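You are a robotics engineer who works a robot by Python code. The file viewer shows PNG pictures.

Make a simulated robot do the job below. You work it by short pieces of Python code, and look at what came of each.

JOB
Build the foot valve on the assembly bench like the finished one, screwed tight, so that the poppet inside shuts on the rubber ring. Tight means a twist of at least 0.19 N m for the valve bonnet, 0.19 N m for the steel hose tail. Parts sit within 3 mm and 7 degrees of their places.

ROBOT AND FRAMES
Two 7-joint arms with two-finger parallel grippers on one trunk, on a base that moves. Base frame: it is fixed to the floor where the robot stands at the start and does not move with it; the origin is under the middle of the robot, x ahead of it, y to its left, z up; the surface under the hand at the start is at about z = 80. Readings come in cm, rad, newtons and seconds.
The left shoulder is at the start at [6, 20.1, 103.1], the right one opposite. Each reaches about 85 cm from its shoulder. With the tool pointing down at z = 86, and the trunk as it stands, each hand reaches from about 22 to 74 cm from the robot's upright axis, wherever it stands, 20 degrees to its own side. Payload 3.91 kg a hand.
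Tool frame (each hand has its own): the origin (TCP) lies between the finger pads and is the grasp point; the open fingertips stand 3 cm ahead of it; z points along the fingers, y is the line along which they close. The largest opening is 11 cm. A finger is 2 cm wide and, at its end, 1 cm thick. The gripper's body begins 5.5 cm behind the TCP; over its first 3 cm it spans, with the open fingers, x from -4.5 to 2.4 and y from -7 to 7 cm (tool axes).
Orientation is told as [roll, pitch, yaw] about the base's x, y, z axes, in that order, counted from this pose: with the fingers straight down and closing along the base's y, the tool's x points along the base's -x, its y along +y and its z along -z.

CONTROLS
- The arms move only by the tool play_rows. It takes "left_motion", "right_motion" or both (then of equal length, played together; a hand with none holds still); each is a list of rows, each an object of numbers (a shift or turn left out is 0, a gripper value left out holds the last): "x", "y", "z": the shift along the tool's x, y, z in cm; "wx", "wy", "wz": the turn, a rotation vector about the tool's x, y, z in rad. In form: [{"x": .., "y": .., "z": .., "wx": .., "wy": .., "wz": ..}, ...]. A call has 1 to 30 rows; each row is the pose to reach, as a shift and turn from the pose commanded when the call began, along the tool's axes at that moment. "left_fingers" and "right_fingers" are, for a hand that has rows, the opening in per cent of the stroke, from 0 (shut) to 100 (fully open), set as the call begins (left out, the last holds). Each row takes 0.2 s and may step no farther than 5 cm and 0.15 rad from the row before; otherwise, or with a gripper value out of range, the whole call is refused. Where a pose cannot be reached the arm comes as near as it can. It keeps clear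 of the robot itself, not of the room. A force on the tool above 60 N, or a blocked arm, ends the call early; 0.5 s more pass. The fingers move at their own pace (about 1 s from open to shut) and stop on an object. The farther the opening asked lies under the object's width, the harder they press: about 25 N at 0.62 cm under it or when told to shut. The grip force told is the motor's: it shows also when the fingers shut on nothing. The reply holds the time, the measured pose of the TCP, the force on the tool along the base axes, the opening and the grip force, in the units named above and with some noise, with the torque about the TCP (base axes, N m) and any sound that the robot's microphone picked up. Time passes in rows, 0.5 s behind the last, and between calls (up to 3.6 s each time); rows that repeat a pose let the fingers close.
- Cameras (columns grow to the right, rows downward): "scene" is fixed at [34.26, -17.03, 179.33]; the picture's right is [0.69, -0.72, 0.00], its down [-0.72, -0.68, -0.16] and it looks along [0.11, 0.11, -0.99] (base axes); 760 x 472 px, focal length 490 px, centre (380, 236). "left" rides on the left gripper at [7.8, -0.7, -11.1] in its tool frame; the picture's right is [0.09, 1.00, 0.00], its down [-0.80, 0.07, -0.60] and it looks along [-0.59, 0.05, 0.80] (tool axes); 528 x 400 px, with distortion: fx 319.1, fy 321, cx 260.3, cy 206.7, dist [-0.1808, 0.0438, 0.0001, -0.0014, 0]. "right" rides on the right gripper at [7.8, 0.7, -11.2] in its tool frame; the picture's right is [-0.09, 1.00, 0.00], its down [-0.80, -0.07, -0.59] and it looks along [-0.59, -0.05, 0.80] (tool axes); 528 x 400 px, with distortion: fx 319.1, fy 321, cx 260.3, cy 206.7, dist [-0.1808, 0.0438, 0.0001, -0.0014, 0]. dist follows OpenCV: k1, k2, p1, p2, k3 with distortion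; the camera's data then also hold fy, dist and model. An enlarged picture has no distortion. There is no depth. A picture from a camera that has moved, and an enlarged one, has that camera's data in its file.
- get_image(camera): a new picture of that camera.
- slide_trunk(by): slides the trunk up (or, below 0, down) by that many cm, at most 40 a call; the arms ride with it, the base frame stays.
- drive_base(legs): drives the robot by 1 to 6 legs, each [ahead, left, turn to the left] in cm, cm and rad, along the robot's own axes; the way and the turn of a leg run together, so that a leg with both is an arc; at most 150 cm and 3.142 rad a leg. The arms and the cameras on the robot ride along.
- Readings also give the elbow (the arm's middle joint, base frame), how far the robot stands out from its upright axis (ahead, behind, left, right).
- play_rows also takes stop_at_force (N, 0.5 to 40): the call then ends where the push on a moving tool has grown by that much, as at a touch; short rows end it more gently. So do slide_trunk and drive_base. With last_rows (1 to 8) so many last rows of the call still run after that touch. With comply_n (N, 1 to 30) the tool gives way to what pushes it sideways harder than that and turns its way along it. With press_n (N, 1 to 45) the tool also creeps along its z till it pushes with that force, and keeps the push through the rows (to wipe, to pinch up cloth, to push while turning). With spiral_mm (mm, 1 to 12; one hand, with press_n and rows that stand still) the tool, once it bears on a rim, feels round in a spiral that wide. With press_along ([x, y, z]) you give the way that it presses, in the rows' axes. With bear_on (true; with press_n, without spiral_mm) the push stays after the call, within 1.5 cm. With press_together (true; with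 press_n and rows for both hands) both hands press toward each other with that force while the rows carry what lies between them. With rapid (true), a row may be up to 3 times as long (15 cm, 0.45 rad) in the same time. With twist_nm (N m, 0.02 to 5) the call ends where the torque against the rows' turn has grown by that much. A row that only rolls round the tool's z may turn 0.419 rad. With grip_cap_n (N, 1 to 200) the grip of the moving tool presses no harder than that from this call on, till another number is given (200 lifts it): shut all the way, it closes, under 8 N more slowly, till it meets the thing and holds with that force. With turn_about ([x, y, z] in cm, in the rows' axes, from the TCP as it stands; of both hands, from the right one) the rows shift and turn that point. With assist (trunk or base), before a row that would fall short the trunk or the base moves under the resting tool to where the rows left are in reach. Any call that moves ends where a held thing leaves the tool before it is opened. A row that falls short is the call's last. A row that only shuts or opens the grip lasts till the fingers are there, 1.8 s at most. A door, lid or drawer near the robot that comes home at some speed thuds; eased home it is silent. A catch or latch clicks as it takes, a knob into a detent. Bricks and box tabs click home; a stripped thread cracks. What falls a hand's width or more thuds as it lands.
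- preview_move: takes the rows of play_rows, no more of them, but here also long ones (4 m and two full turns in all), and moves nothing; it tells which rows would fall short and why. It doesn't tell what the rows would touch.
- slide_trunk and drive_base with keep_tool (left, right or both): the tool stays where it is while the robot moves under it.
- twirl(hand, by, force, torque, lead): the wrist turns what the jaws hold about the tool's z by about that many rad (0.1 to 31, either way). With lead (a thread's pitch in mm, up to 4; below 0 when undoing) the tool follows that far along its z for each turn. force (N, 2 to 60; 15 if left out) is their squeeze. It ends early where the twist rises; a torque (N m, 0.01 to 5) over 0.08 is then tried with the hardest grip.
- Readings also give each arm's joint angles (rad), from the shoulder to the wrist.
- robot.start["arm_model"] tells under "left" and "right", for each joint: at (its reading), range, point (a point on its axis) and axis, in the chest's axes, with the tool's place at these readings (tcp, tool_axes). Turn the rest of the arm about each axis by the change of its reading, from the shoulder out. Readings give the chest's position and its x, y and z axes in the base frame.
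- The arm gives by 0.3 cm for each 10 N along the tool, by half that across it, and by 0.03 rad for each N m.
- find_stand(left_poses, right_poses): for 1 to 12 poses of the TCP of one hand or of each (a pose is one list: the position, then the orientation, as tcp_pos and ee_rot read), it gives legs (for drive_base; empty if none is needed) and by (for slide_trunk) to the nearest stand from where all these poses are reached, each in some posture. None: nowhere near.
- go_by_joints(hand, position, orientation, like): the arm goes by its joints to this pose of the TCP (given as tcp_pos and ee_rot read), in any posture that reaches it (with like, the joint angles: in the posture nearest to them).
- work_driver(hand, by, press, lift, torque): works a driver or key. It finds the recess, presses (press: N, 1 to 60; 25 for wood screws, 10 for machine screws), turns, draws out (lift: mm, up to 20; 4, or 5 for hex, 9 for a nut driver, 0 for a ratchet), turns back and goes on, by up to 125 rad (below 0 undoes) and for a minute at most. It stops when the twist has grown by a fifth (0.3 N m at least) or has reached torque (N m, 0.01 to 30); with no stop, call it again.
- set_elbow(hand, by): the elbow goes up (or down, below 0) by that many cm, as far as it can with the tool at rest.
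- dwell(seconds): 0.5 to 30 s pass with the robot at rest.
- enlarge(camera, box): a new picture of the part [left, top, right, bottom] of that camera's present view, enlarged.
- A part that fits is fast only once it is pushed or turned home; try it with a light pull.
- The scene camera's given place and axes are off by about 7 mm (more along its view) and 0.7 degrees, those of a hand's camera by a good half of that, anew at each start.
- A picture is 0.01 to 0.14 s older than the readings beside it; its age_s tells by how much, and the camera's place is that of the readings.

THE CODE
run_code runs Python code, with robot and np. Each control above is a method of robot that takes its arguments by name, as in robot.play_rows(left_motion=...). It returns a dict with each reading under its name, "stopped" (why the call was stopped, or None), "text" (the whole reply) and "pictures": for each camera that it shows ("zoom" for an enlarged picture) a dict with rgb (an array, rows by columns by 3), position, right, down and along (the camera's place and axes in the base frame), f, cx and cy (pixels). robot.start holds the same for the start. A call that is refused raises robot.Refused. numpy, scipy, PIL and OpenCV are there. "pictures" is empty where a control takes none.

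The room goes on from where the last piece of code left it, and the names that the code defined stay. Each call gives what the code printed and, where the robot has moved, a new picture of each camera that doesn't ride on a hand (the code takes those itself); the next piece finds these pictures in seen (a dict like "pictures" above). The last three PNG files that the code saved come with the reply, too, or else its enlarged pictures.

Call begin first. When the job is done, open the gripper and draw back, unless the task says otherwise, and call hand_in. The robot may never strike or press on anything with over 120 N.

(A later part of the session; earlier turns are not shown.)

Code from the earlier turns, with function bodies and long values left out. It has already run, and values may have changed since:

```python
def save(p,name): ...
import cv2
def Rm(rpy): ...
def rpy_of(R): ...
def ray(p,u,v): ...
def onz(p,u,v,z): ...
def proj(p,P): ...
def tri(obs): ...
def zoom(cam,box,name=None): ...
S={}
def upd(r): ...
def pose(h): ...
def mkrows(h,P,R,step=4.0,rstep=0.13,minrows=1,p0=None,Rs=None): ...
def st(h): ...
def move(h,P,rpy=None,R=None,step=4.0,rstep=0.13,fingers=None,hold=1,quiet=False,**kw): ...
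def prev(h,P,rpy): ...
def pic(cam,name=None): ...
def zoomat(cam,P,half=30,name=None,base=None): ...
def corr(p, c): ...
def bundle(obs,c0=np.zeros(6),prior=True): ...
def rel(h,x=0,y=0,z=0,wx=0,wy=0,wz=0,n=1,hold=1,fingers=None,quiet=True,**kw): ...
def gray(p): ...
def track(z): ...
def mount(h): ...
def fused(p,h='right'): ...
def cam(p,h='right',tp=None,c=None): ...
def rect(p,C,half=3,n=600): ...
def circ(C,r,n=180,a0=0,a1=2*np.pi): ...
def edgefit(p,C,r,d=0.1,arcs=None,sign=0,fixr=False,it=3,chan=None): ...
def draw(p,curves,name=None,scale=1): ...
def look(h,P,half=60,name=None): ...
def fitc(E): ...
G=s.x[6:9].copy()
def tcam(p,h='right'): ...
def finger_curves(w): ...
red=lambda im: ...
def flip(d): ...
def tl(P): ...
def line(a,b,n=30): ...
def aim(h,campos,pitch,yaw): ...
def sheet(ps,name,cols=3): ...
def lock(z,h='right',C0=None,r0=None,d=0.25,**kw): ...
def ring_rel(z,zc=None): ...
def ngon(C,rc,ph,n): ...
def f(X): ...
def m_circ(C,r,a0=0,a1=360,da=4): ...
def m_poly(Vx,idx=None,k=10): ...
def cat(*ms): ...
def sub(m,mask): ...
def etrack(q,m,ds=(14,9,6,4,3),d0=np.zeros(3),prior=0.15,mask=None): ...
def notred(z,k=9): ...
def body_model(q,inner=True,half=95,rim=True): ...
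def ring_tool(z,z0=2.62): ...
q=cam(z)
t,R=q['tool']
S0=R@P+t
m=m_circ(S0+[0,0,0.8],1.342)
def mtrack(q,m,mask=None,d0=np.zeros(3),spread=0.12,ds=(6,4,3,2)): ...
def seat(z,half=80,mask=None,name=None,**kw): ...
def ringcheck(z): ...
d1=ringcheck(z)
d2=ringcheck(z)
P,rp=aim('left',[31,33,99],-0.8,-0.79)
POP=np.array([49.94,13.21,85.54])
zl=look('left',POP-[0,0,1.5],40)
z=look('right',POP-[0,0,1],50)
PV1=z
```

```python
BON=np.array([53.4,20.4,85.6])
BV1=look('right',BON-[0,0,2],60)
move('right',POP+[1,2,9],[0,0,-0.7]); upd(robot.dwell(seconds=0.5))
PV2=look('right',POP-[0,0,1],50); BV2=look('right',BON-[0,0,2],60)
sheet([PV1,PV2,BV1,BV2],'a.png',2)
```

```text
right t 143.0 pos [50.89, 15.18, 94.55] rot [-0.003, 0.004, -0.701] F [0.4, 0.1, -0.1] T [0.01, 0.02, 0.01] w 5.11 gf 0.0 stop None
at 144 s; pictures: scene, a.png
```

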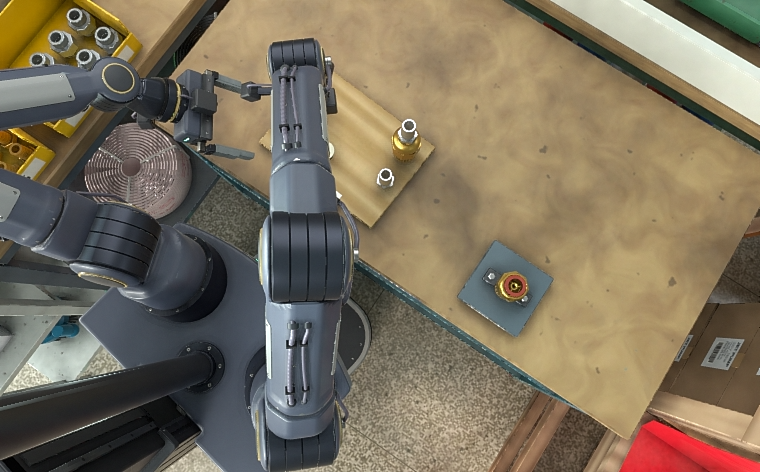

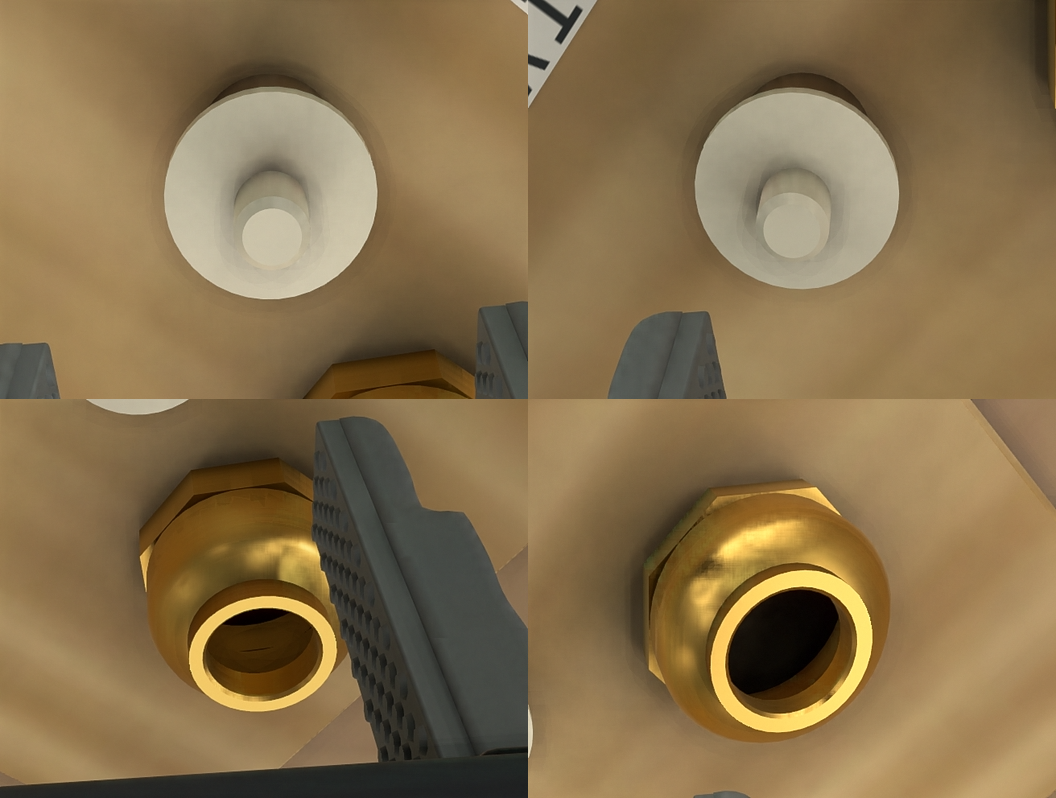

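```python
qa,qb=cam(PV1),cam(PV2)
POP,e=tri([(qa,272,237),(qb,792-528,231)]); print('knob top',POP,e)
DISC,e=tri([(qa,270.5,196),(qb,797-528,191)]); print('disc',DISC,e)
for q,yw in((qa,45),(qb,-40)):
    print(edgefit(q,DISC,1.85,0.15,arcs=[(yw-100,yw+100)]), edgefit(q,POP,0.48,0.08))
qa,qb=cam(BV1),cam(BV2)
BON,e=tri([(qa,262,653-400),(qb,791-528,651-400)]); print('bonnet top',BON,e)
for q in (qa,qb): print(edgefit(q,BON,1.6,0.2))
move('right',[POP[0],POP[1],POP[2]+5],[0,0,0.79],fingers=30); upd(robot.dwell(seconds=0.5))
zl=look('left',POP,45); z=look('right',POP-[0,0,1],50); sheet([flip(zl),z],'a.png',2)
q=cam(z); C,r,ok=edgefit(q,DISC,1.85,0.25,arcs=[(-55,145)]); t,R=q['tool']; print(R.T@(C-t),r,ok)
```

```text
knob top [49.849 13.292 85.91 ] [0.023, 0.023]
disc [49.835 13.281 84.096] [0.018, 0.018]
(array([49.883, 13.328, 84.096]), np.float64(1.8925089047437087), 1.0) (array([49.83 , 13.287, 85.91 ]), np.float64(0.4938492966580282), 0.9833333333333333)
(array([49.9  , 13.215, 84.096]), np.float64(1.888563020642274), 1.0) (array([49.865, 13.279, 85.91 ]), np.float64(0.49190599112528793), 0.9416666666666667)
bonnet top [53.427 20.292 85.749] [0.005, 0.005]
(array([53.517, 20.2  , 85.749]), np.float64(1.5814939491793414), 0.4583333333333333)
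(array([53.297, 20.31 , 85.749]), np.float64(1.518291819444638), 0.45)
right t 146.4 pos [49.8, 13.51, 90.93] rot [0.003, 0.0, 0.798] F [0.6, 0.6, 0.4] T [-0.04, 0.03, 0.0] w 3.3 gf 0.1 stop None
[ 0.04  -0.211  6.826] 1.8886074718112646 1.0
at 147 s; pictures: scene, a.png
```

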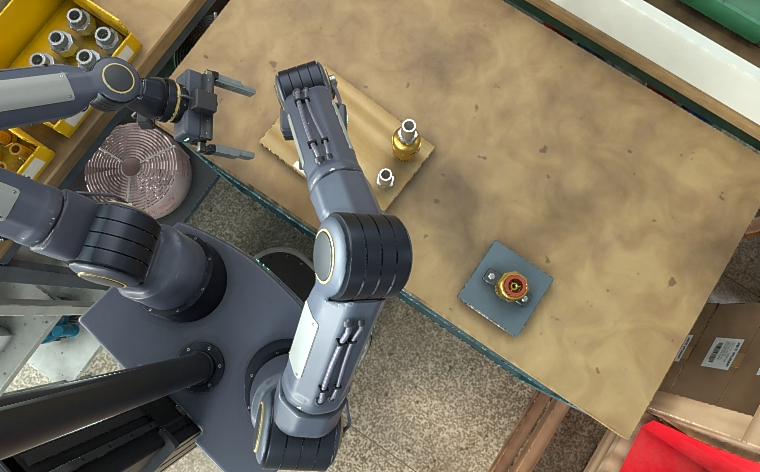

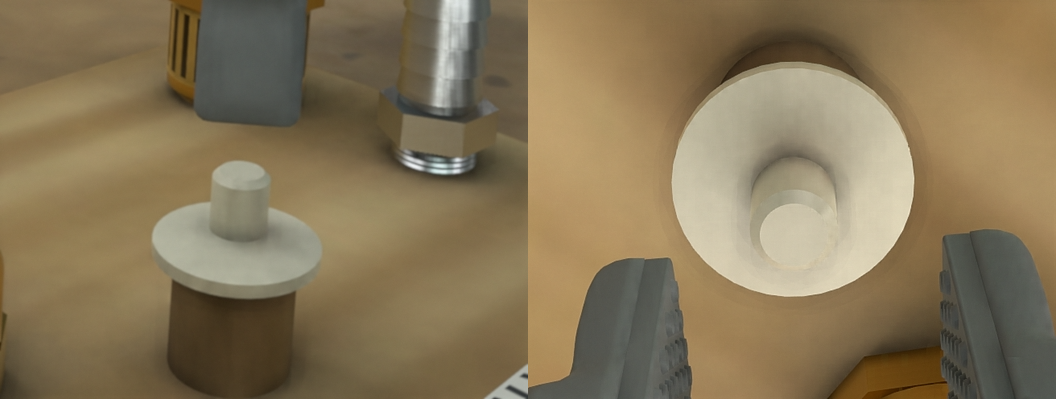

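```python
def pop_rel(z,C0=None):
    q=cam(z); t,R=q['tool']; yw=np.degrees(rpy_of(R)[2])
    C0=DISC if C0 is None else C0
    m=cat(m_circ(C0,1.89,yw-55,yw+55),m_circ(C0,1.89,yw+125,yw+235),m_circ(C0+[0,0,1.81],0.493,da=10))
    D,ok,n=mtrack(q,m); return R.T@(C0+D-t),ok
print(pop_rel(z))
rel('right',x=0.04,y=-0.21,z=3.2,n=6,hold=1,stop_at_force=3,quiet=False); upd(robot.dwell(seconds=0.5))
zl=look('left',POP-[0,0,1],45); z=look('right',POP-[0,0,1],55); sheet([flip(zl),z],'a.png',2); print(pop_rel(z))
```

```text
(array([ 0.031, -0.21 ,  6.85 ]), 0.782608695652174)
right t 148.6 pos [49.82, 13.22, 87.74] rot [0.004, -0.001, 0.795] F [0.2, -0.5, -0.5] T [0.04, 0.04, 0.02] w 3.3 gf 0.1 stop None
(array([-0.068,  0.029,  3.692]), 0.7608695652173914)
at 149 s; pictures: scene, a.png
```

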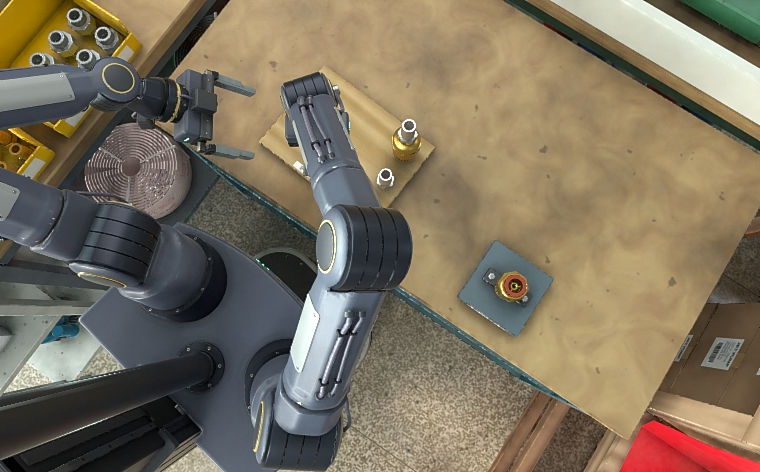

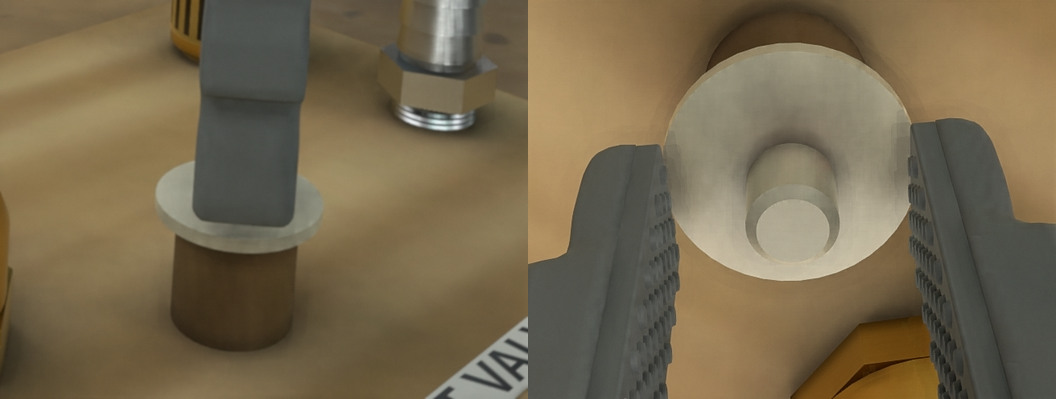

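```python
rel('right',x=-0.04,y=0.02,z=0.15,hold=1)
rel('right',hold=7,fingers=0,grip_cap_n=12,quiet=False)
rel('right',z=-4.5,n=9,hold=1,stop_at_force=4,quiet=False); upd(robot.dwell(seconds=0.5))
zl=look('left',POP+[0,0,1.5],55); z=look('right',POP+[0,0,3],55); sheet([flip(zl),z],'a.png',2); print(pop_rel(z,DISC+[0,0,4.5]))
```

```text
right t 153.1 pos [49.9, 13.3, 87.61] rot [0.002, 0.001, 0.795] F [-0.6, -0.7, -0.2] T [0.01, 0.0, 0.01] w 1.18 gf 12.8 stop None
right t 155.4 pos [49.92, 13.16, 92.2] rot [0.004, -0.001, 0.795] F [0.0, 0.7, -0.8] T [-0.02, 0.0, -0.05] w 1.18 gf 12.6 stop None
(array([0.089, 0.022, 3.48 ]), 0.8586956521739131)
at 156 s; pictures: scene, a.png
```

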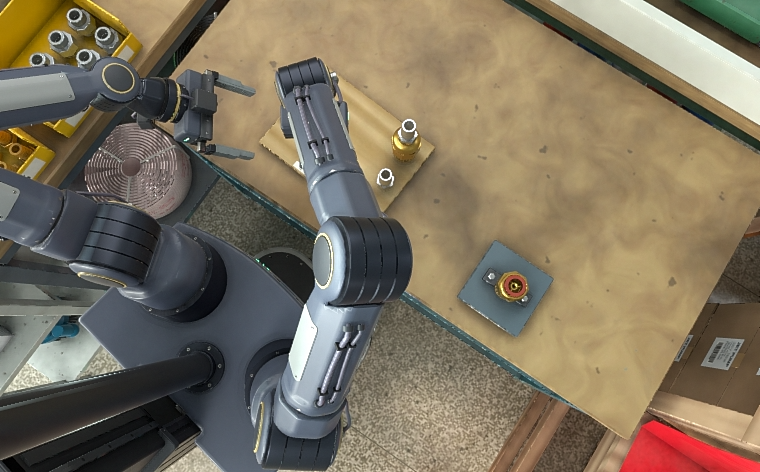

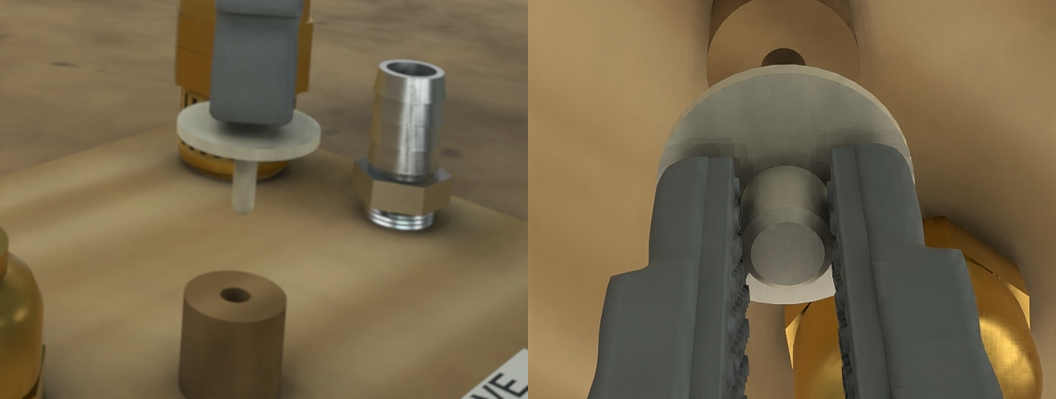

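```python
def pop_tool(z):
    q=tcam(z); C0=np.array([0.05,0.02,3.53])
    m=cat(m_circ(C0,1.89,-50,50),m_circ(C0,1.89,165,195),m_circ(C0-[0,0,1.81],0.493,da=10))
    D,ok,n=mtrack(q,m,spread=0.06); return C0+D,ok
print(pop_tool(z))
move('right',[49.9,13.2,103],[0,0,0.79],step=3,quiet=True)
move('right',[51,-12,103],[0,0,0.3],step=3,quiet=True)
move('right',[G[0],G[1],100],[0,0,0.0],step=3,quiet=True)
move('right',[G[0],G[1],97],[0,0,0.0],step=3); upd(robot.dwell(seconds=0.5))
z=look('right',G+[0,0,2.5],65); P=seat(z,mask=notred(z),inner=False,half=90,name='a.png'); print(pop_tool(z))
for cp in ([40,8,102],[45,10,102],[48,12,102]):
    P_,rp=aim('left',cp,-0.85,np.arctan2(G[1]-cp[1],G[0]-cp[0])); print(P_,rp); prev('left',P_,rp)
```

```text
(array([0.093, 0.024, 3.473]), 0.9420289855072463)
right t 162.8 pos [54.71, -32.25, 96.98] rot [0.004, -0.005, -0.008] F [-0.4, 0.4, -0.2] T [0.04, 0.05, 0.01] w 1.18 gf 12.2 stop None
seat in tool [0.068 0.111 8.96 ] D [0.042 0.016 0.042] 0.94 85
(array([0.11 , 0.026, 3.443]), 0.855072463768116)
[ 45.317  -4.516 100.505] [0, -0.85, np.float64(-1.2198084751245708)]
every row is in reach
[ 48.713  -3.082 100.505] [0, -0.85, np.float64(-1.3449831129124825)]
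every row is in reach
[ 50.712  -1.325 100.505] [0, -0.85, np.float64(-1.4207881262058846)]
every row is in reach
at 163 s; pictures: scene, a.png
```

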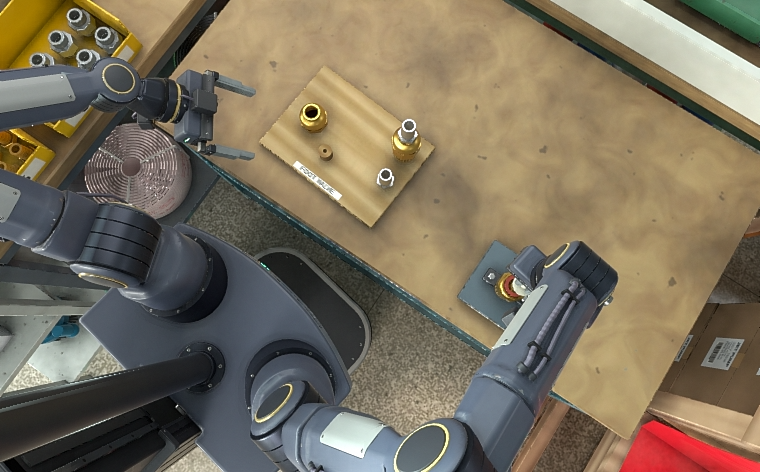

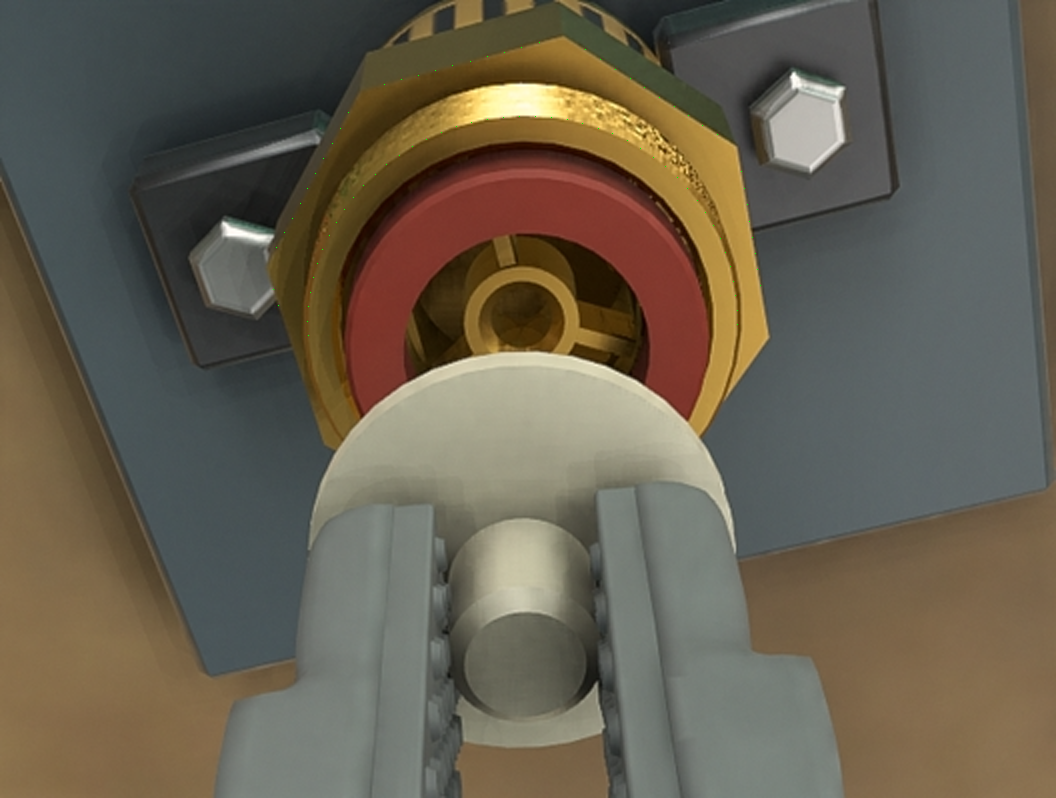

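```python
LOBS=aim('left',[45,10,102],-0.85,-1.345)
move('left',[42,22,101.5],[0,-0.83,-0.9],quiet=True); move('left',*LOBS)
rel('right',x=-0.02,y=0.09,z=1.9,n=3,hold=2,stop_at_force=3,quiet=False); upd(robot.dwell(seconds=0.5))
z=look('right',G+[0,0,1.5],65); P=seat(z,mask=notred(z),inner=False,half=90)
zl=look('left',G+[0,0,1.5],34); sheet([flip(zl),z],'a.png',2)
```

```text
left t 166.8 pos [48.76, -3.08, 100.76] rot [0.001, -0.859, -1.347] F [0.5, -1.0, 1.0] T [-0.01, 0.0, 0.01] w 11.0 gf 0.1 stop None
right t 168.7 pos [54.74, -31.99, 95.07] rot [0.004, -0.005, -0.008] F [-0.1, 0.6, -0.2] T [0.0, 0.01, 0.03] w 1.18 gf 12.4 stop None
seat in tool [0.122 0.018 7.051] D [-0.012  0.068  0.013] 0.93 85
at 169 s; pictures: scene, a.png
```

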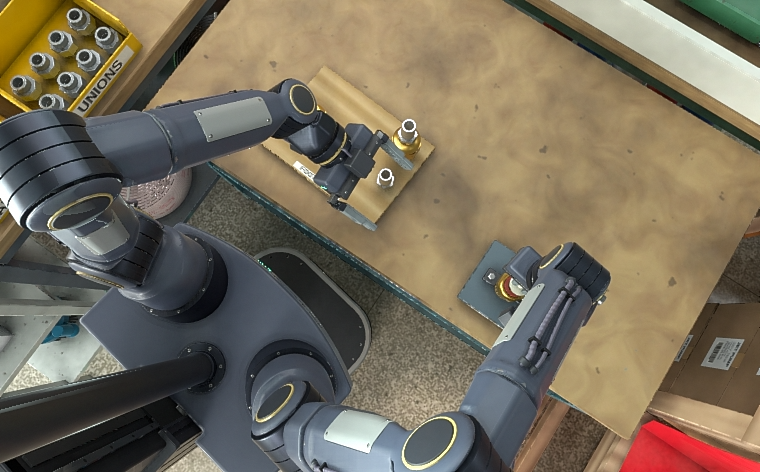

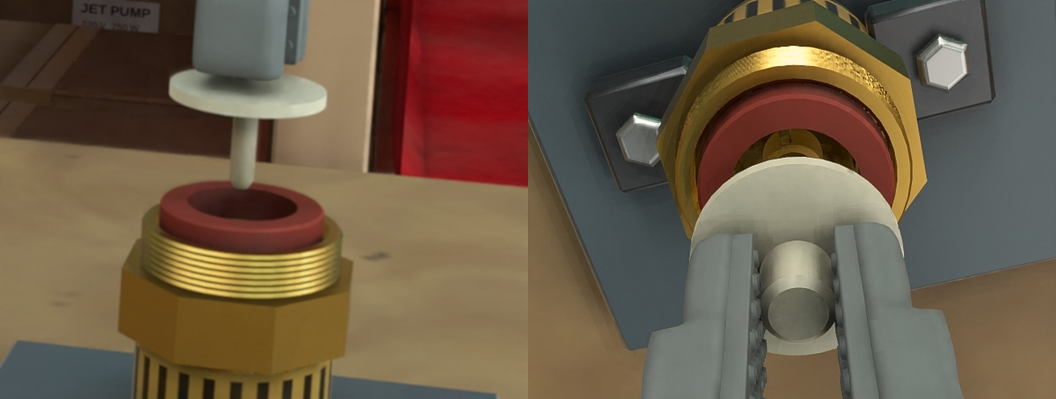

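```python
rel('right',x=0.03,z=1.8,n=12,hold=1,stop_at_force=2.5,quiet=False)
zl0=look('left',G+[0,0,1.5],34)
if not S['stopped'] or S['stopped'] is None:
    rel('right',z=0.9,n=9,hold=0,stop_at_force=2.5,quiet=False)
r=upd(robot.dwell(seconds=0.6)); print(r['right_mean force'])
z=look('right',G+[0,0,1.5],65); P=seat(z,mask=notred(z),inner=False,half=80)
zl=look('left',G+[0,0,1.5],34); sheet([flip(zl0),flip(zl),z],'a.png',3)
```

```text
right t 172.4 pos [54.72, -31.91, 93.59] rot [0.004, -0.003, -0.008] F [-1.4, -0.1, 0.8] T [0.0, 0.05, 0.01] w 1.18 gf 12.7 stop stopped in row 13 (right hand): the force on the tool changed by as much as was asked; the commanded pose now lies on the row's line, as far along as the tool got
right t 174.6 pos [54.78, -32.02, 92.86] rot [0.004, -0.003, -0.008] F [-0.5, 1.5, -0.2] T [0.04, 0.05, 0.0] w 1.18 gf 12.1 stop stopped in row 8 (right hand): the force on the tool changed by as much as was asked; the commanded pose now lies on the row's line, as far along as the tool got
[-1.09, 0.75, -0.13]
seat in tool [0.039 0.061 4.857] D [0.017 0.02  0.009] 0.99 74
at 175 s; pictures: scene, a.png
```

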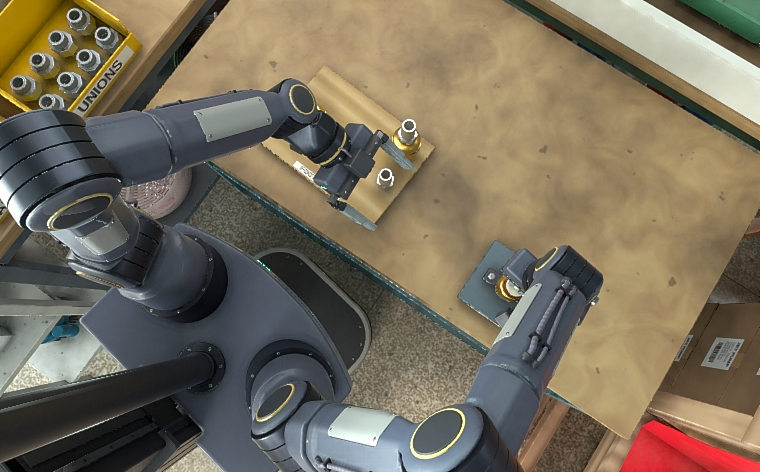

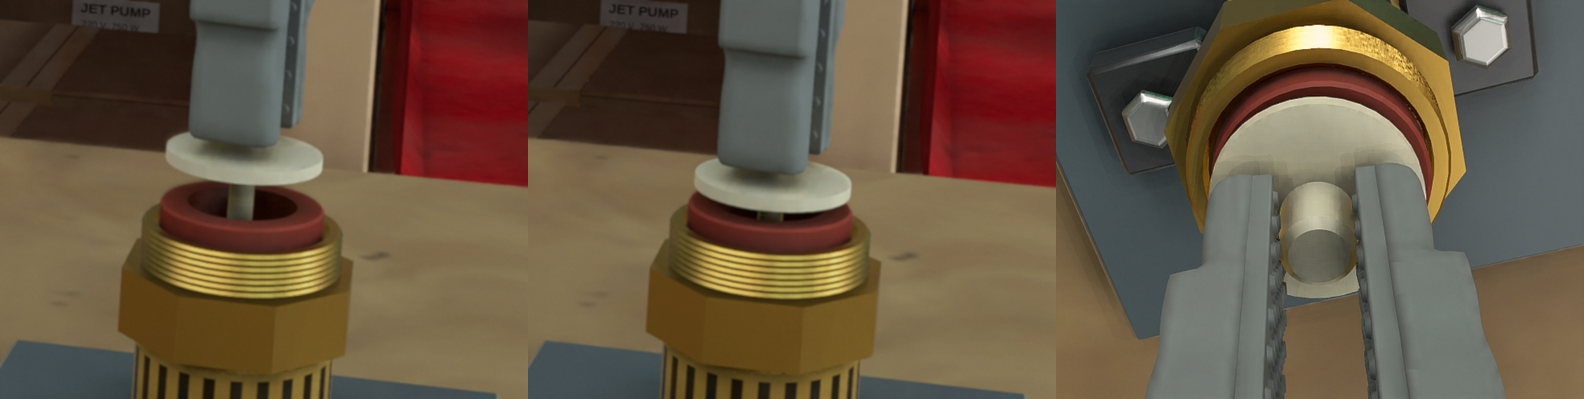

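```python
rel('right',x=0.03,y=0.03,hold=2); r=upd(robot.dwell(seconds=0.6)); print(r['right_mean force'])
rel('right',z=0.5,n=7,hold=0,stop_at_force=3.5,quiet=False); r=upd(robot.dwell(seconds=0.6)); print(r['right_mean force'])
zl0=look('left',G+[0,0,1.5],34); sheet([flip(zl0)],'a.png',1)
```

```text
[-1.31, 0.5, -0.14]
right t 178.2 pos [54.74, -32.06, 92.49] rot [0.004, -0.003, -0.01] F [-1.0, -0.3, 3.2] T [-0.05, 0.06, -0.01] w 1.18 gf 12.0 stop None
[-1.26, 0.02, 3.06]
at 179 s; pictures: scene, a.png
```

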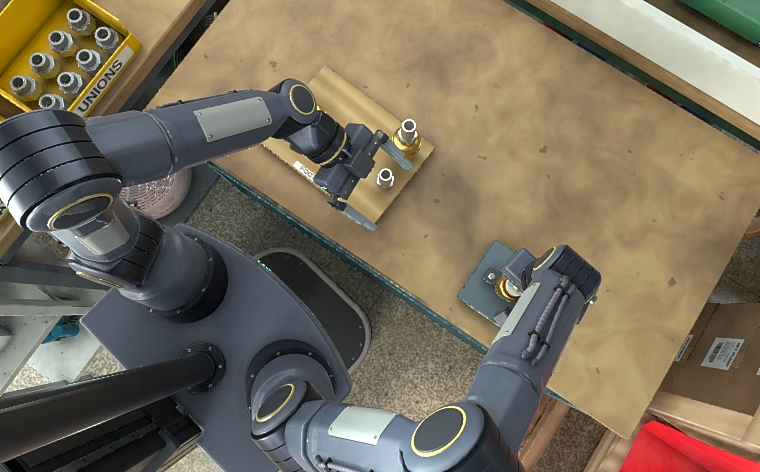

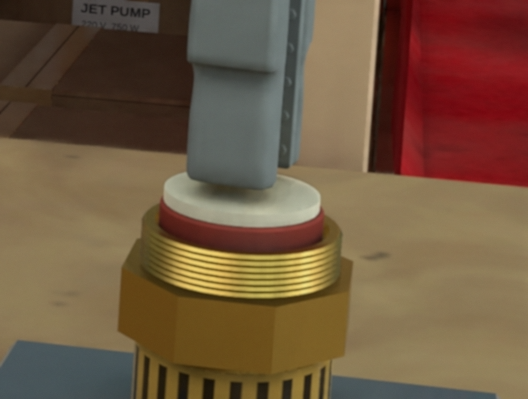

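```python
rel('right',z=-0.08,hold=1)
rel('right',hold=5,fingers=35,quiet=False)
rel('right',z=-5,n=4,hold=2,quiet=False); upd(robot.dwell(seconds=0.5))
z=look('right',G+[0,0,1],55); P=seat(z,mask=notred(z),inner=False,half=100)
BODYL=zl=look('left',G+[0,0,0],30); sheet([flip(zl),z],'a.png',2)
```

```text
right t 181.1 pos [54.78, -32.1, 92.48] rot [0.005, -0.003, -0.008] F [0.7, 0.2, -0.4] T [-0.01, -0.04, 0.03] w 3.89 gf 0.1 stop None
right t 182.7 pos [54.77, -32.07, 97.43] rot [0.005, -0.003, -0.008] F [0.2, 0.2, 0.0] T [0.02, 0.0, -0.01] w 3.89 gf 0.1 stop None
seat in tool [0.062 0.024 9.419] D [ 0.014  0.038 -0.03 ] 1.0 95
at 183 s; pictures: scene, a.png
```

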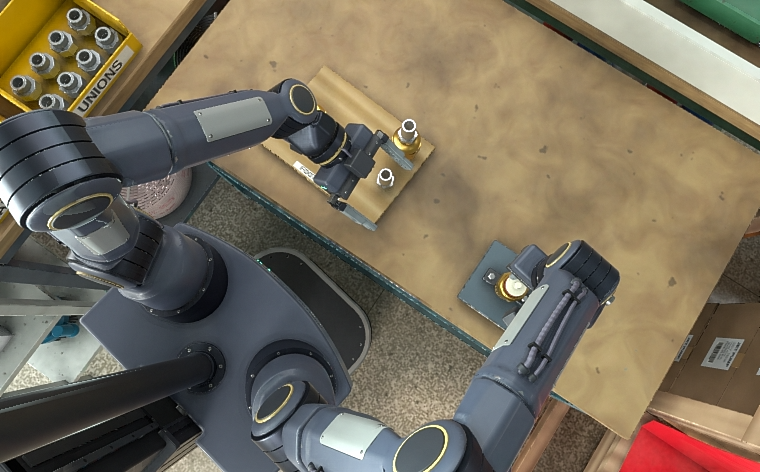

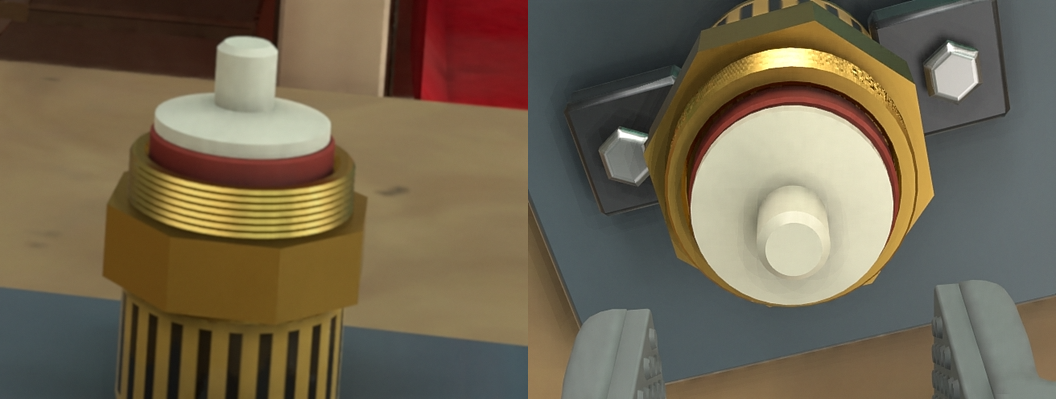

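```python
move('left',[42,22,101.5],[0,-0.83,-0.9],quiet=True)
P,rp=aim('left',[32.5,40,98],-0.8,-0.76); print(P); move('left',P,rp)
move('right',[52,-15,103],[0,0,0.79],quiet=True)
move('right',[52,16,102],[0,0,0.79],quiet=True,fingers=68)
move('right',BON+[0,0,7],[0,0,0.79]); upd(robot.dwell(seconds=0.5))
zl=look('left',BON-[0,0,2],45); z=look('right',BON-[0,0,2],62); BV3=z; BL=zl
sheet([draw(flip(zl),[],scale=2),draw(z,[],scale=2)],'a.png',2)
```

```text
[42.753 31.207 95.828]
left t 187.3 pos [42.82, 31.03, 95.64] rot [-0.011, -0.803, -0.756] F [-0.3, -0.3, -1.0] T [0.0, -0.01, -0.02] w 11.0 gf 0.0 stop None
right t 193.3 pos [53.37, 20.18, 92.89] rot [-0.002, -0.002, 0.785] F [-0.3, -0.4, -0.4] T [0.01, 0.0, 0.02] w 7.5 gf 0.1 stop None
at 194 s; pictures: scene
```

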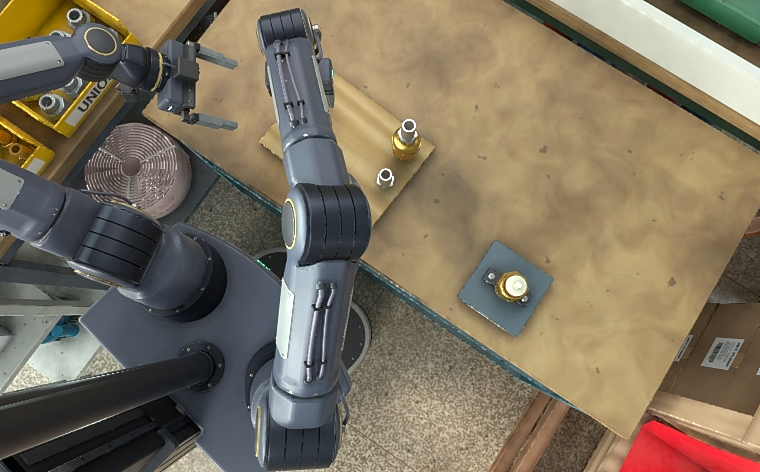

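```python
print(flip(zl)['rgb'].shape)
sheet([flip(zl),z],'a.png',2)
for zz in (BV1,BV2,BV3):
    q=cam(zz); C0=BON.copy()
    if zz is BV1: C0=onz(q,262,253,BON[2])
    C,r,ok=edgefit(q,C0,1.65,0.12,it=4); print(C,r,ok)
save(dict(rgb=rect(cam(BV3),BON,3,600)),'b.png')
```

```text
(399, 528, 3)
[53.501 20.374 85.749] 1.7462072050600903 0.9833333333333333
[53.511 20.216 85.749] 1.7397307786691807 1.0
[53.474 20.325 85.749] 1.7466717105665954 1.0
at 194 s; pictures: a.png, b.png
```

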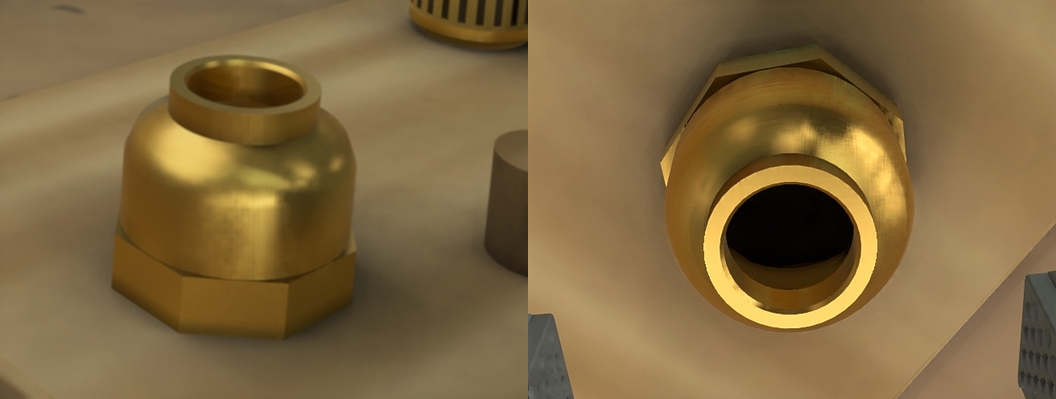

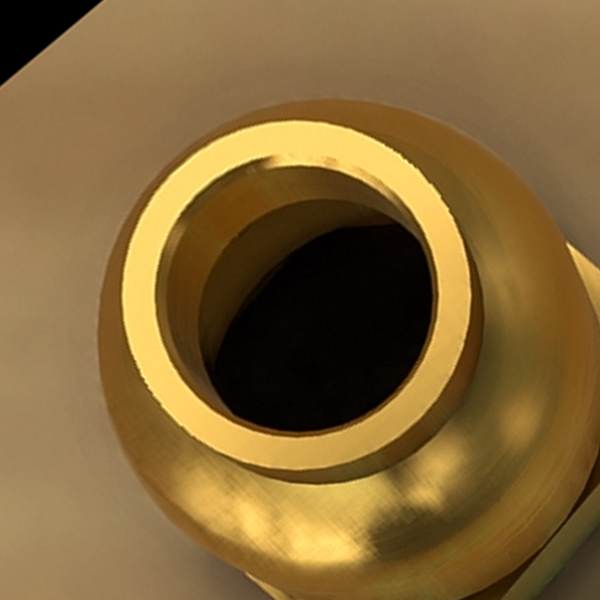

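```python
BON=np.array([53.48,20.31,85.73]); RN=1.748
def bon_rel(z,C0=None,name=None):
    q=cam(z); t,R=q['tool']; C0=BON if C0 is None else C0
    m=m_circ(C0,RN); D,ok,n=mtrack(q,m)
    if name: draw(q,[m[0]+D],name)
    return R.T@(C0+D-t),ok,C0+D
P,ok,_=bon_rel(z); print(P,ok,_)
rel('right',x=P[0],y=P[1],z=4.5,n=5,hold=2,stop_at_force=4,quiet=False); upd(robot.dwell(seconds=0.5))
z=look('right',BON-[0,0,1],70); P,ok,_=bon_rel(z); print(P,ok,_)
rel('right',x=P[0],y=P[1],z=P[2]-0.0,n=4,hold=2,stop_at_force=4,quiet=False); upd(robot.dwell(seconds=0.5))
z=look('right',BON-[0,0,1],80); P,ok,_=bon_rel(z); print(P,ok,_)
zl=look('left',BON-[0,0,2],45); sheet([flip(zl),z],'a.png',2)
```

```text
[-0.146  0.066  7.099] 1.0 [53.479 20.33  85.733]
right t 196.2 pos [53.34, 20.39, 88.26] rot [-0.002, -0.002, 0.787] F [0.4, -0.2, -0.2] T [0.04, -0.01, -0.01] w 7.5 gf 0.0 stop None
[-0.081 -0.073  2.626] 1.0 [53.419 20.379 85.659]
right t 198.3 pos [53.41, 20.46, 85.81] rot [-0.001, -0.004, 0.786] F [0.6, -0.3, 0.2] T [-0.01, 0.01, 0.0] w 7.5 gf 0.1 stop None
[-0.021 -0.088  0.004] 0.9888888888888889 [53.453 20.412 85.745]
at 199 s; pictures: scene, a.png
```

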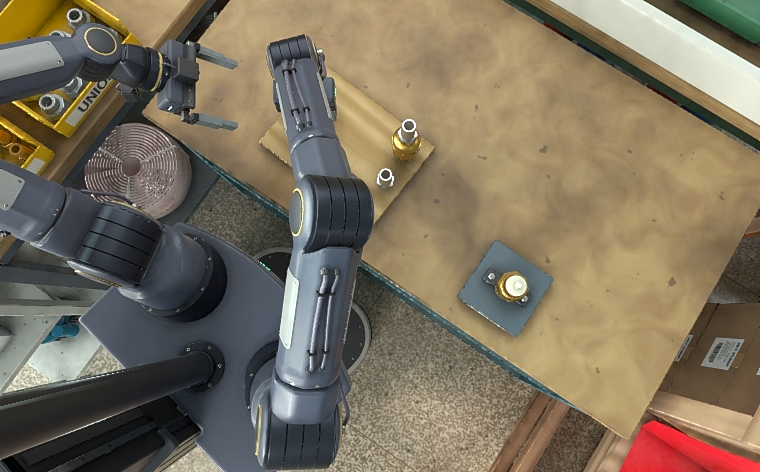

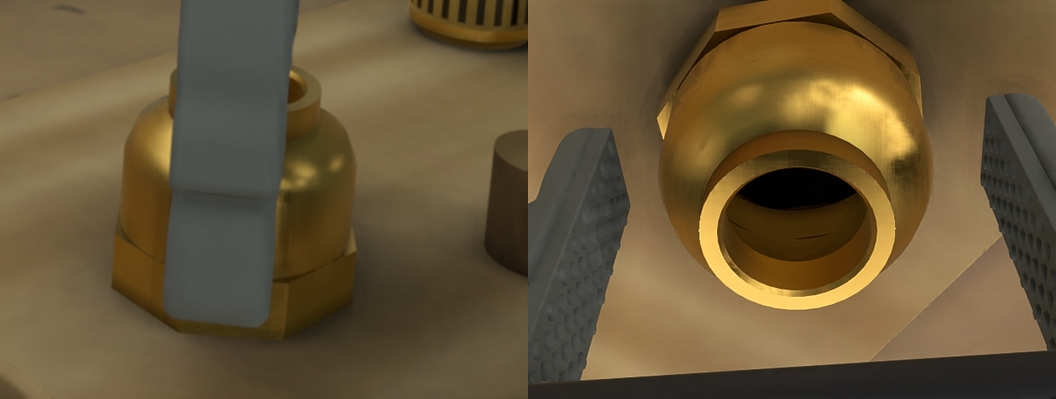

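```python
rel('right',x=-0.01,y=-0.08,hold=1)
rel('right',hold=7,fingers=0,grip_cap_n=20,quiet=False)
def bon_tool(z,z0=0.0):
    q=tcam(z); C0=np.array([0,0,z0]); D,ok,n=mtrack(q,m_circ(C0,RN),spread=0.08); return C0+D,ok
z=look('right',BON-[0,0,1],80); print(bon_tool(z)); zl0=look('left',BON-[0,0,2],45)
rel('right',z=-4,n=4,hold=2,quiet=False); upd(robot.dwell(seconds=0.5))
z=look('right',BON+[0,0,3],80); print(bon_tool(z)); zl=look('left',BON+[0,0,2],45); sheet([flip(zl0),flip(zl),z],'a.png',3); print(S['right_mean force'])
```

```text
right t 201.9 pos [53.54, 20.39, 85.78] rot [-0.002, 0.001, 0.787] F [1.6, 1.1, 2.0] T [0.03, 0.08, 0.0] w 5.47 gf 19.7 stop None
(array([0.078, 0.015, 0.05 ]), 1.0)
right t 203.3 pos [53.63, 20.33, 89.67] rot [-0.002, 0.001, 0.787] F [-0.4, 0.1, -2.3] T [0.0, -0.03, 0.0] w 5.47 gf 19.7 stop None
(array([0.084, 0.014, 0.042]), 1.0)
[0.01, 0.44, -2.33]
at 204 s; pictures: scene, a.png
```

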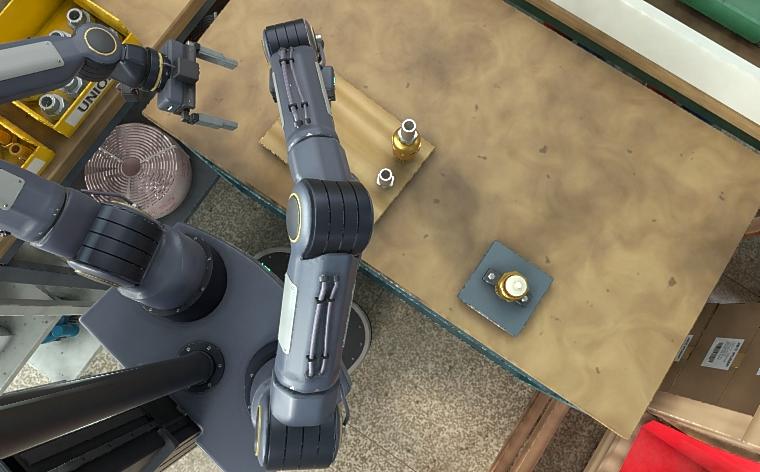

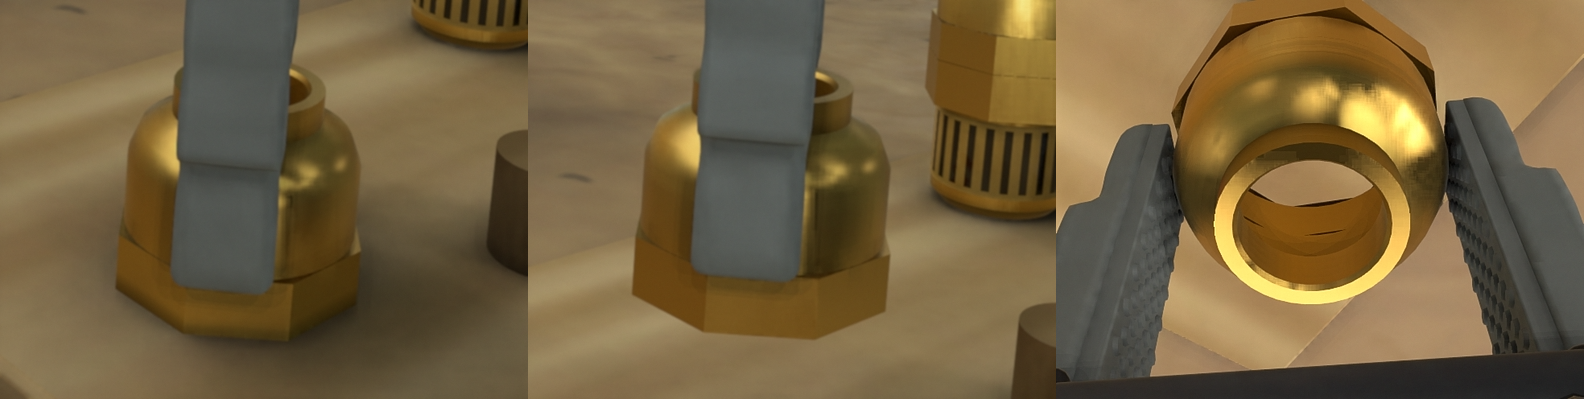

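```python
move('right',[53.5,20,103],[0,0,0.79],step=3,quiet=True)
move('right',[50,-5,103],[0,0,0.5],step=3,quiet=True)
move('right',[G[0],G[1],102],[0,0,0.0],step=3,quiet=True)
move('right',[G[0],G[1],97.5],[0,0,0.0],step=2)
move('left',[42,22,101.5],[0,-0.83,-0.9],quiet=True); move('left',*LOBS)
upd(robot.dwell(seconds=0.5))
z=look('right',G+[0,0,6],95); print(bon_tool(z))
zs=look('right',G+[0,0,0],55); P=seat(zs,mask=notred(zs),inner=False,half=75)
zl=look('left',G+[0,0,4],48); sheet([flip(zl),z,zs],'a.png',3)
```

```text
right t 211.5 pos [54.62, -31.9, 97.51] rot [0.002, 0.003, -0.001] F [-0.1, 0.8, -2.6] T [-0.05, -0.01, 0.0] w 5.47 gf 19.7 stop None
left t 215.2 pos [48.69, -2.93, 100.88] rot [0.012, -0.853, -1.357] F [0.3, 0.0, 0.7] T [0.02, 0.0, 0.06] w 11.0 gf 0.0 stop None
(array([0.076, 0.015, 0.055]), 0.9555555555555556)
seat in tool [-0.046 -0.107  9.474] D [ 0.062 -0.041 -0.024] 0.99 72
at 216 s; pictures: scene, a.png
```

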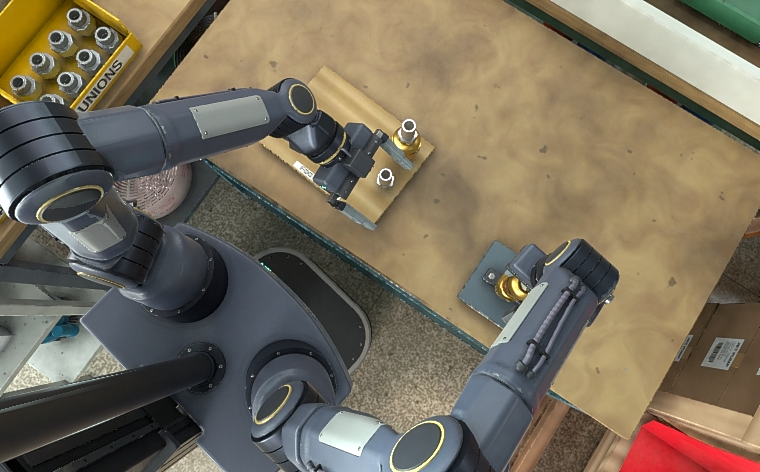

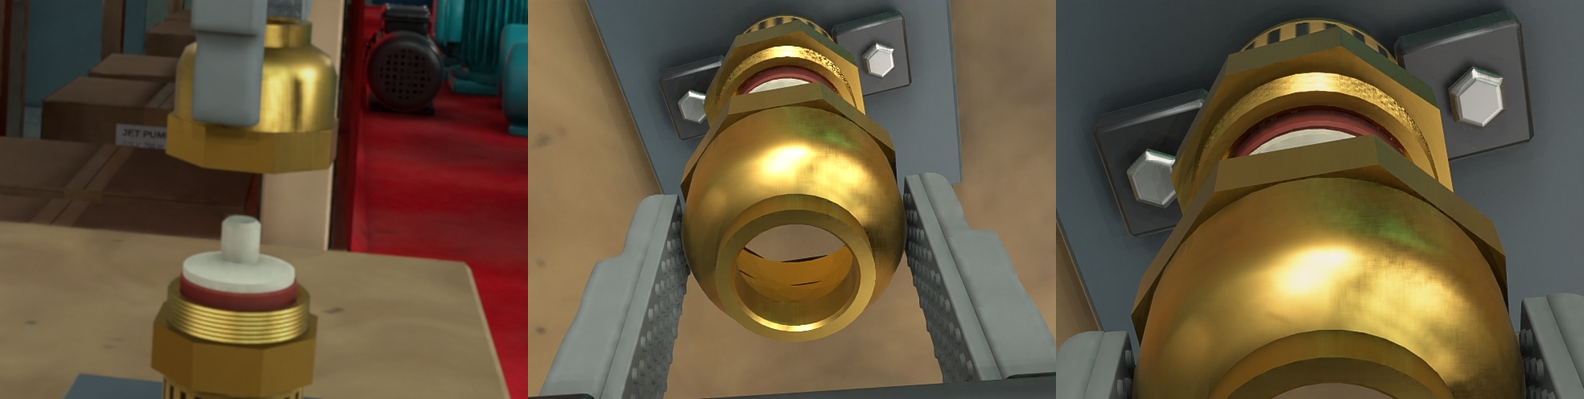

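```python
def side(zl,C,half=4.0,hv=5.0,ppc=70,h='left',grid=True):
    q=cam(zl,h); d=np.array(C,float)-q['position']; d[2]=0; d/=np.linalg.norm(d); rt=np.array([d[1],-d[0],0])
    a=np.arange(-half,half,1/ppc); b=np.arange(hv,-hv,-1/ppc); A,B=np.meshgrid(a,b)
    P=np.array(C)+A.reshape(-1,1)*rt+B.reshape(-1,1)*np.array([0,0,1.]); uv=proj(q,P).astype('float32')
    im=cv2.remap(np.asarray(zl['rgb']).astype('uint8'),uv[:,0].reshape(A.shape),uv[:,1].reshape(A.shape),cv2.INTER_CUBIC)
    if grid:
        for x in np.arange(-int(half),half,1): im[::6,min(int(round((x+half)*ppc)),im.shape[1]-1)]=(0,255,0)
    return dict(rgb=im,rt=rt)
rel('right',x=-0.11,y=-0.12,z=2.6,n=4,hold=2,stop_at_force=3,quiet=False); upd(robot.dwell(seconds=0.5))
zs=look('right',G+[0,0,0],55); P=seat(zs,mask=notred(zs),inner=False,half=60,rim=True)
zl=look('left',G+[0,0,2.5],42); sd=side(zl,G+[0,0,2.5]); print(sd['rt']); sheet([sd,zs],'a.png',2)
```

```text
right t 218.0 pos [54.75, -32.01, 95.03] rot [0.004, 0.001, -0.001] F [0.6, -0.3, -1.7] T [-0.02, 0.0, -0.01] w 5.47 gf 20.2 stop None
seat in tool [ 0.23  -0.079  7.488] D [-0.158  0.024 -0.416] 0.8 56
[-0.975 -0.221  0.   ]
at 219 s; pictures: scene, a.png
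```

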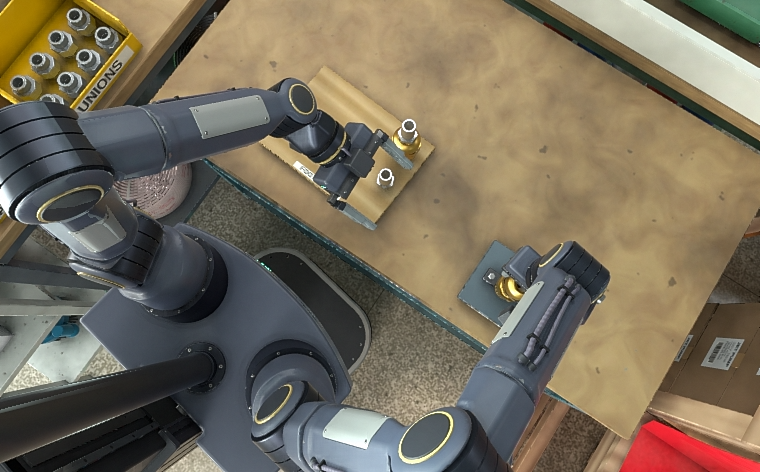

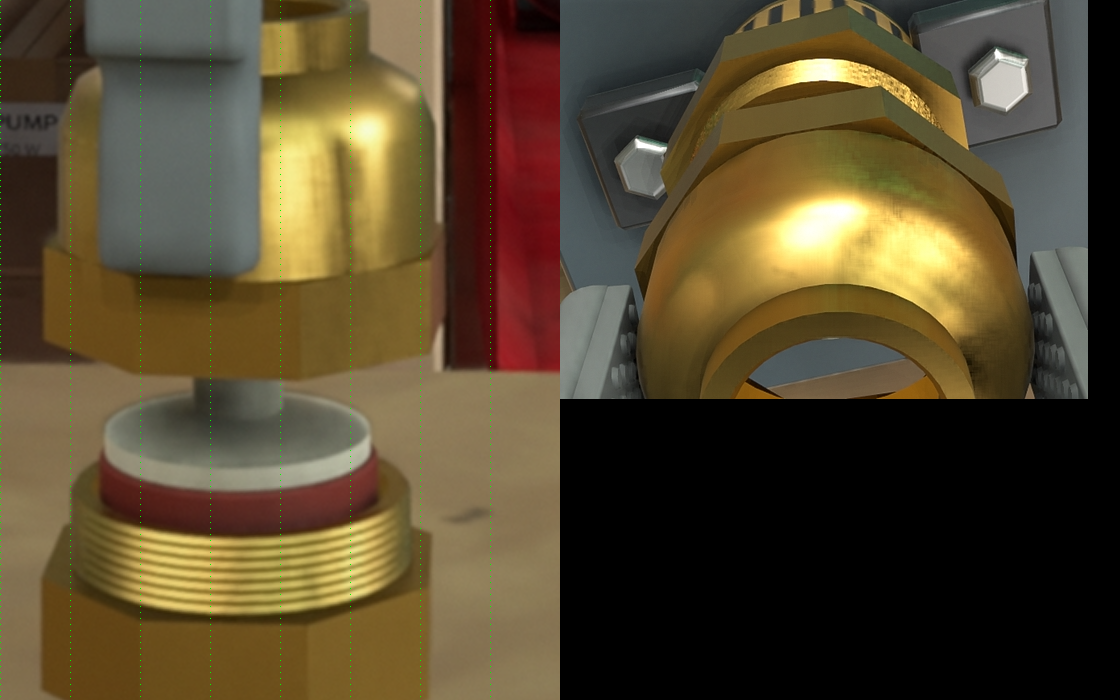

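```python
def maskout(z,shapes,k=9):
    q=tcam(z); m=np.zeros(np.asarray(z['rgb']).shape[:2],'uint8')
    for P in shapes:
        uv=proj(q,P); cv2.fillConvexPoly(m,cv2.convexHull(np.round(uv).astype('int32')),1)
    return cv2.dilate(m,np.ones((k,k),'uint8'))==0
def bonmask(z,z0=0.05): return maskout(z,[np.vstack([circ([0.08,0,z0+4.75],2.95,40),circ([0.08,0,z0+1.5],2.95,40)])])
P=seat(zs,mask=bonmask(zs),inner=False,half=80,rim=True)
rel('right',x=P[0]-0.07,y=P[1]-0.015,z=1.2,n=4,hold=2,stop_at_force=3,quiet=False); upd(robot.dwell(seconds=0.5))
zs=look('right',G+[0,0,0],55); P=seat(zs,mask=bonmask(zs),inner=False,half=80,rim=False,name='b.png')
zl=look('left',G+[0,0,2.0],42); sd=side(zl,G+[0,0,2.0]); sheet([sd],'a.png',1)
```

```text
seat in tool [ 0.009 -0.116  7.074] D [ 0.062 -0.014 -0.002] 1.0 30
right t 219.9 pos [54.73, -32.21, 93.87] rot [0.004, 0.003, -0.001] F [-0.1, -0.4, -2.6] T [0.02, -0.03, -0.01] w 5.47 gf 20.1 stop None
seat in tool [0.077 0.115 5.868] D [ 0.     0.024 -0.007] 1.0 23
at 220 s; pictures: scene, b.png, a.png
```

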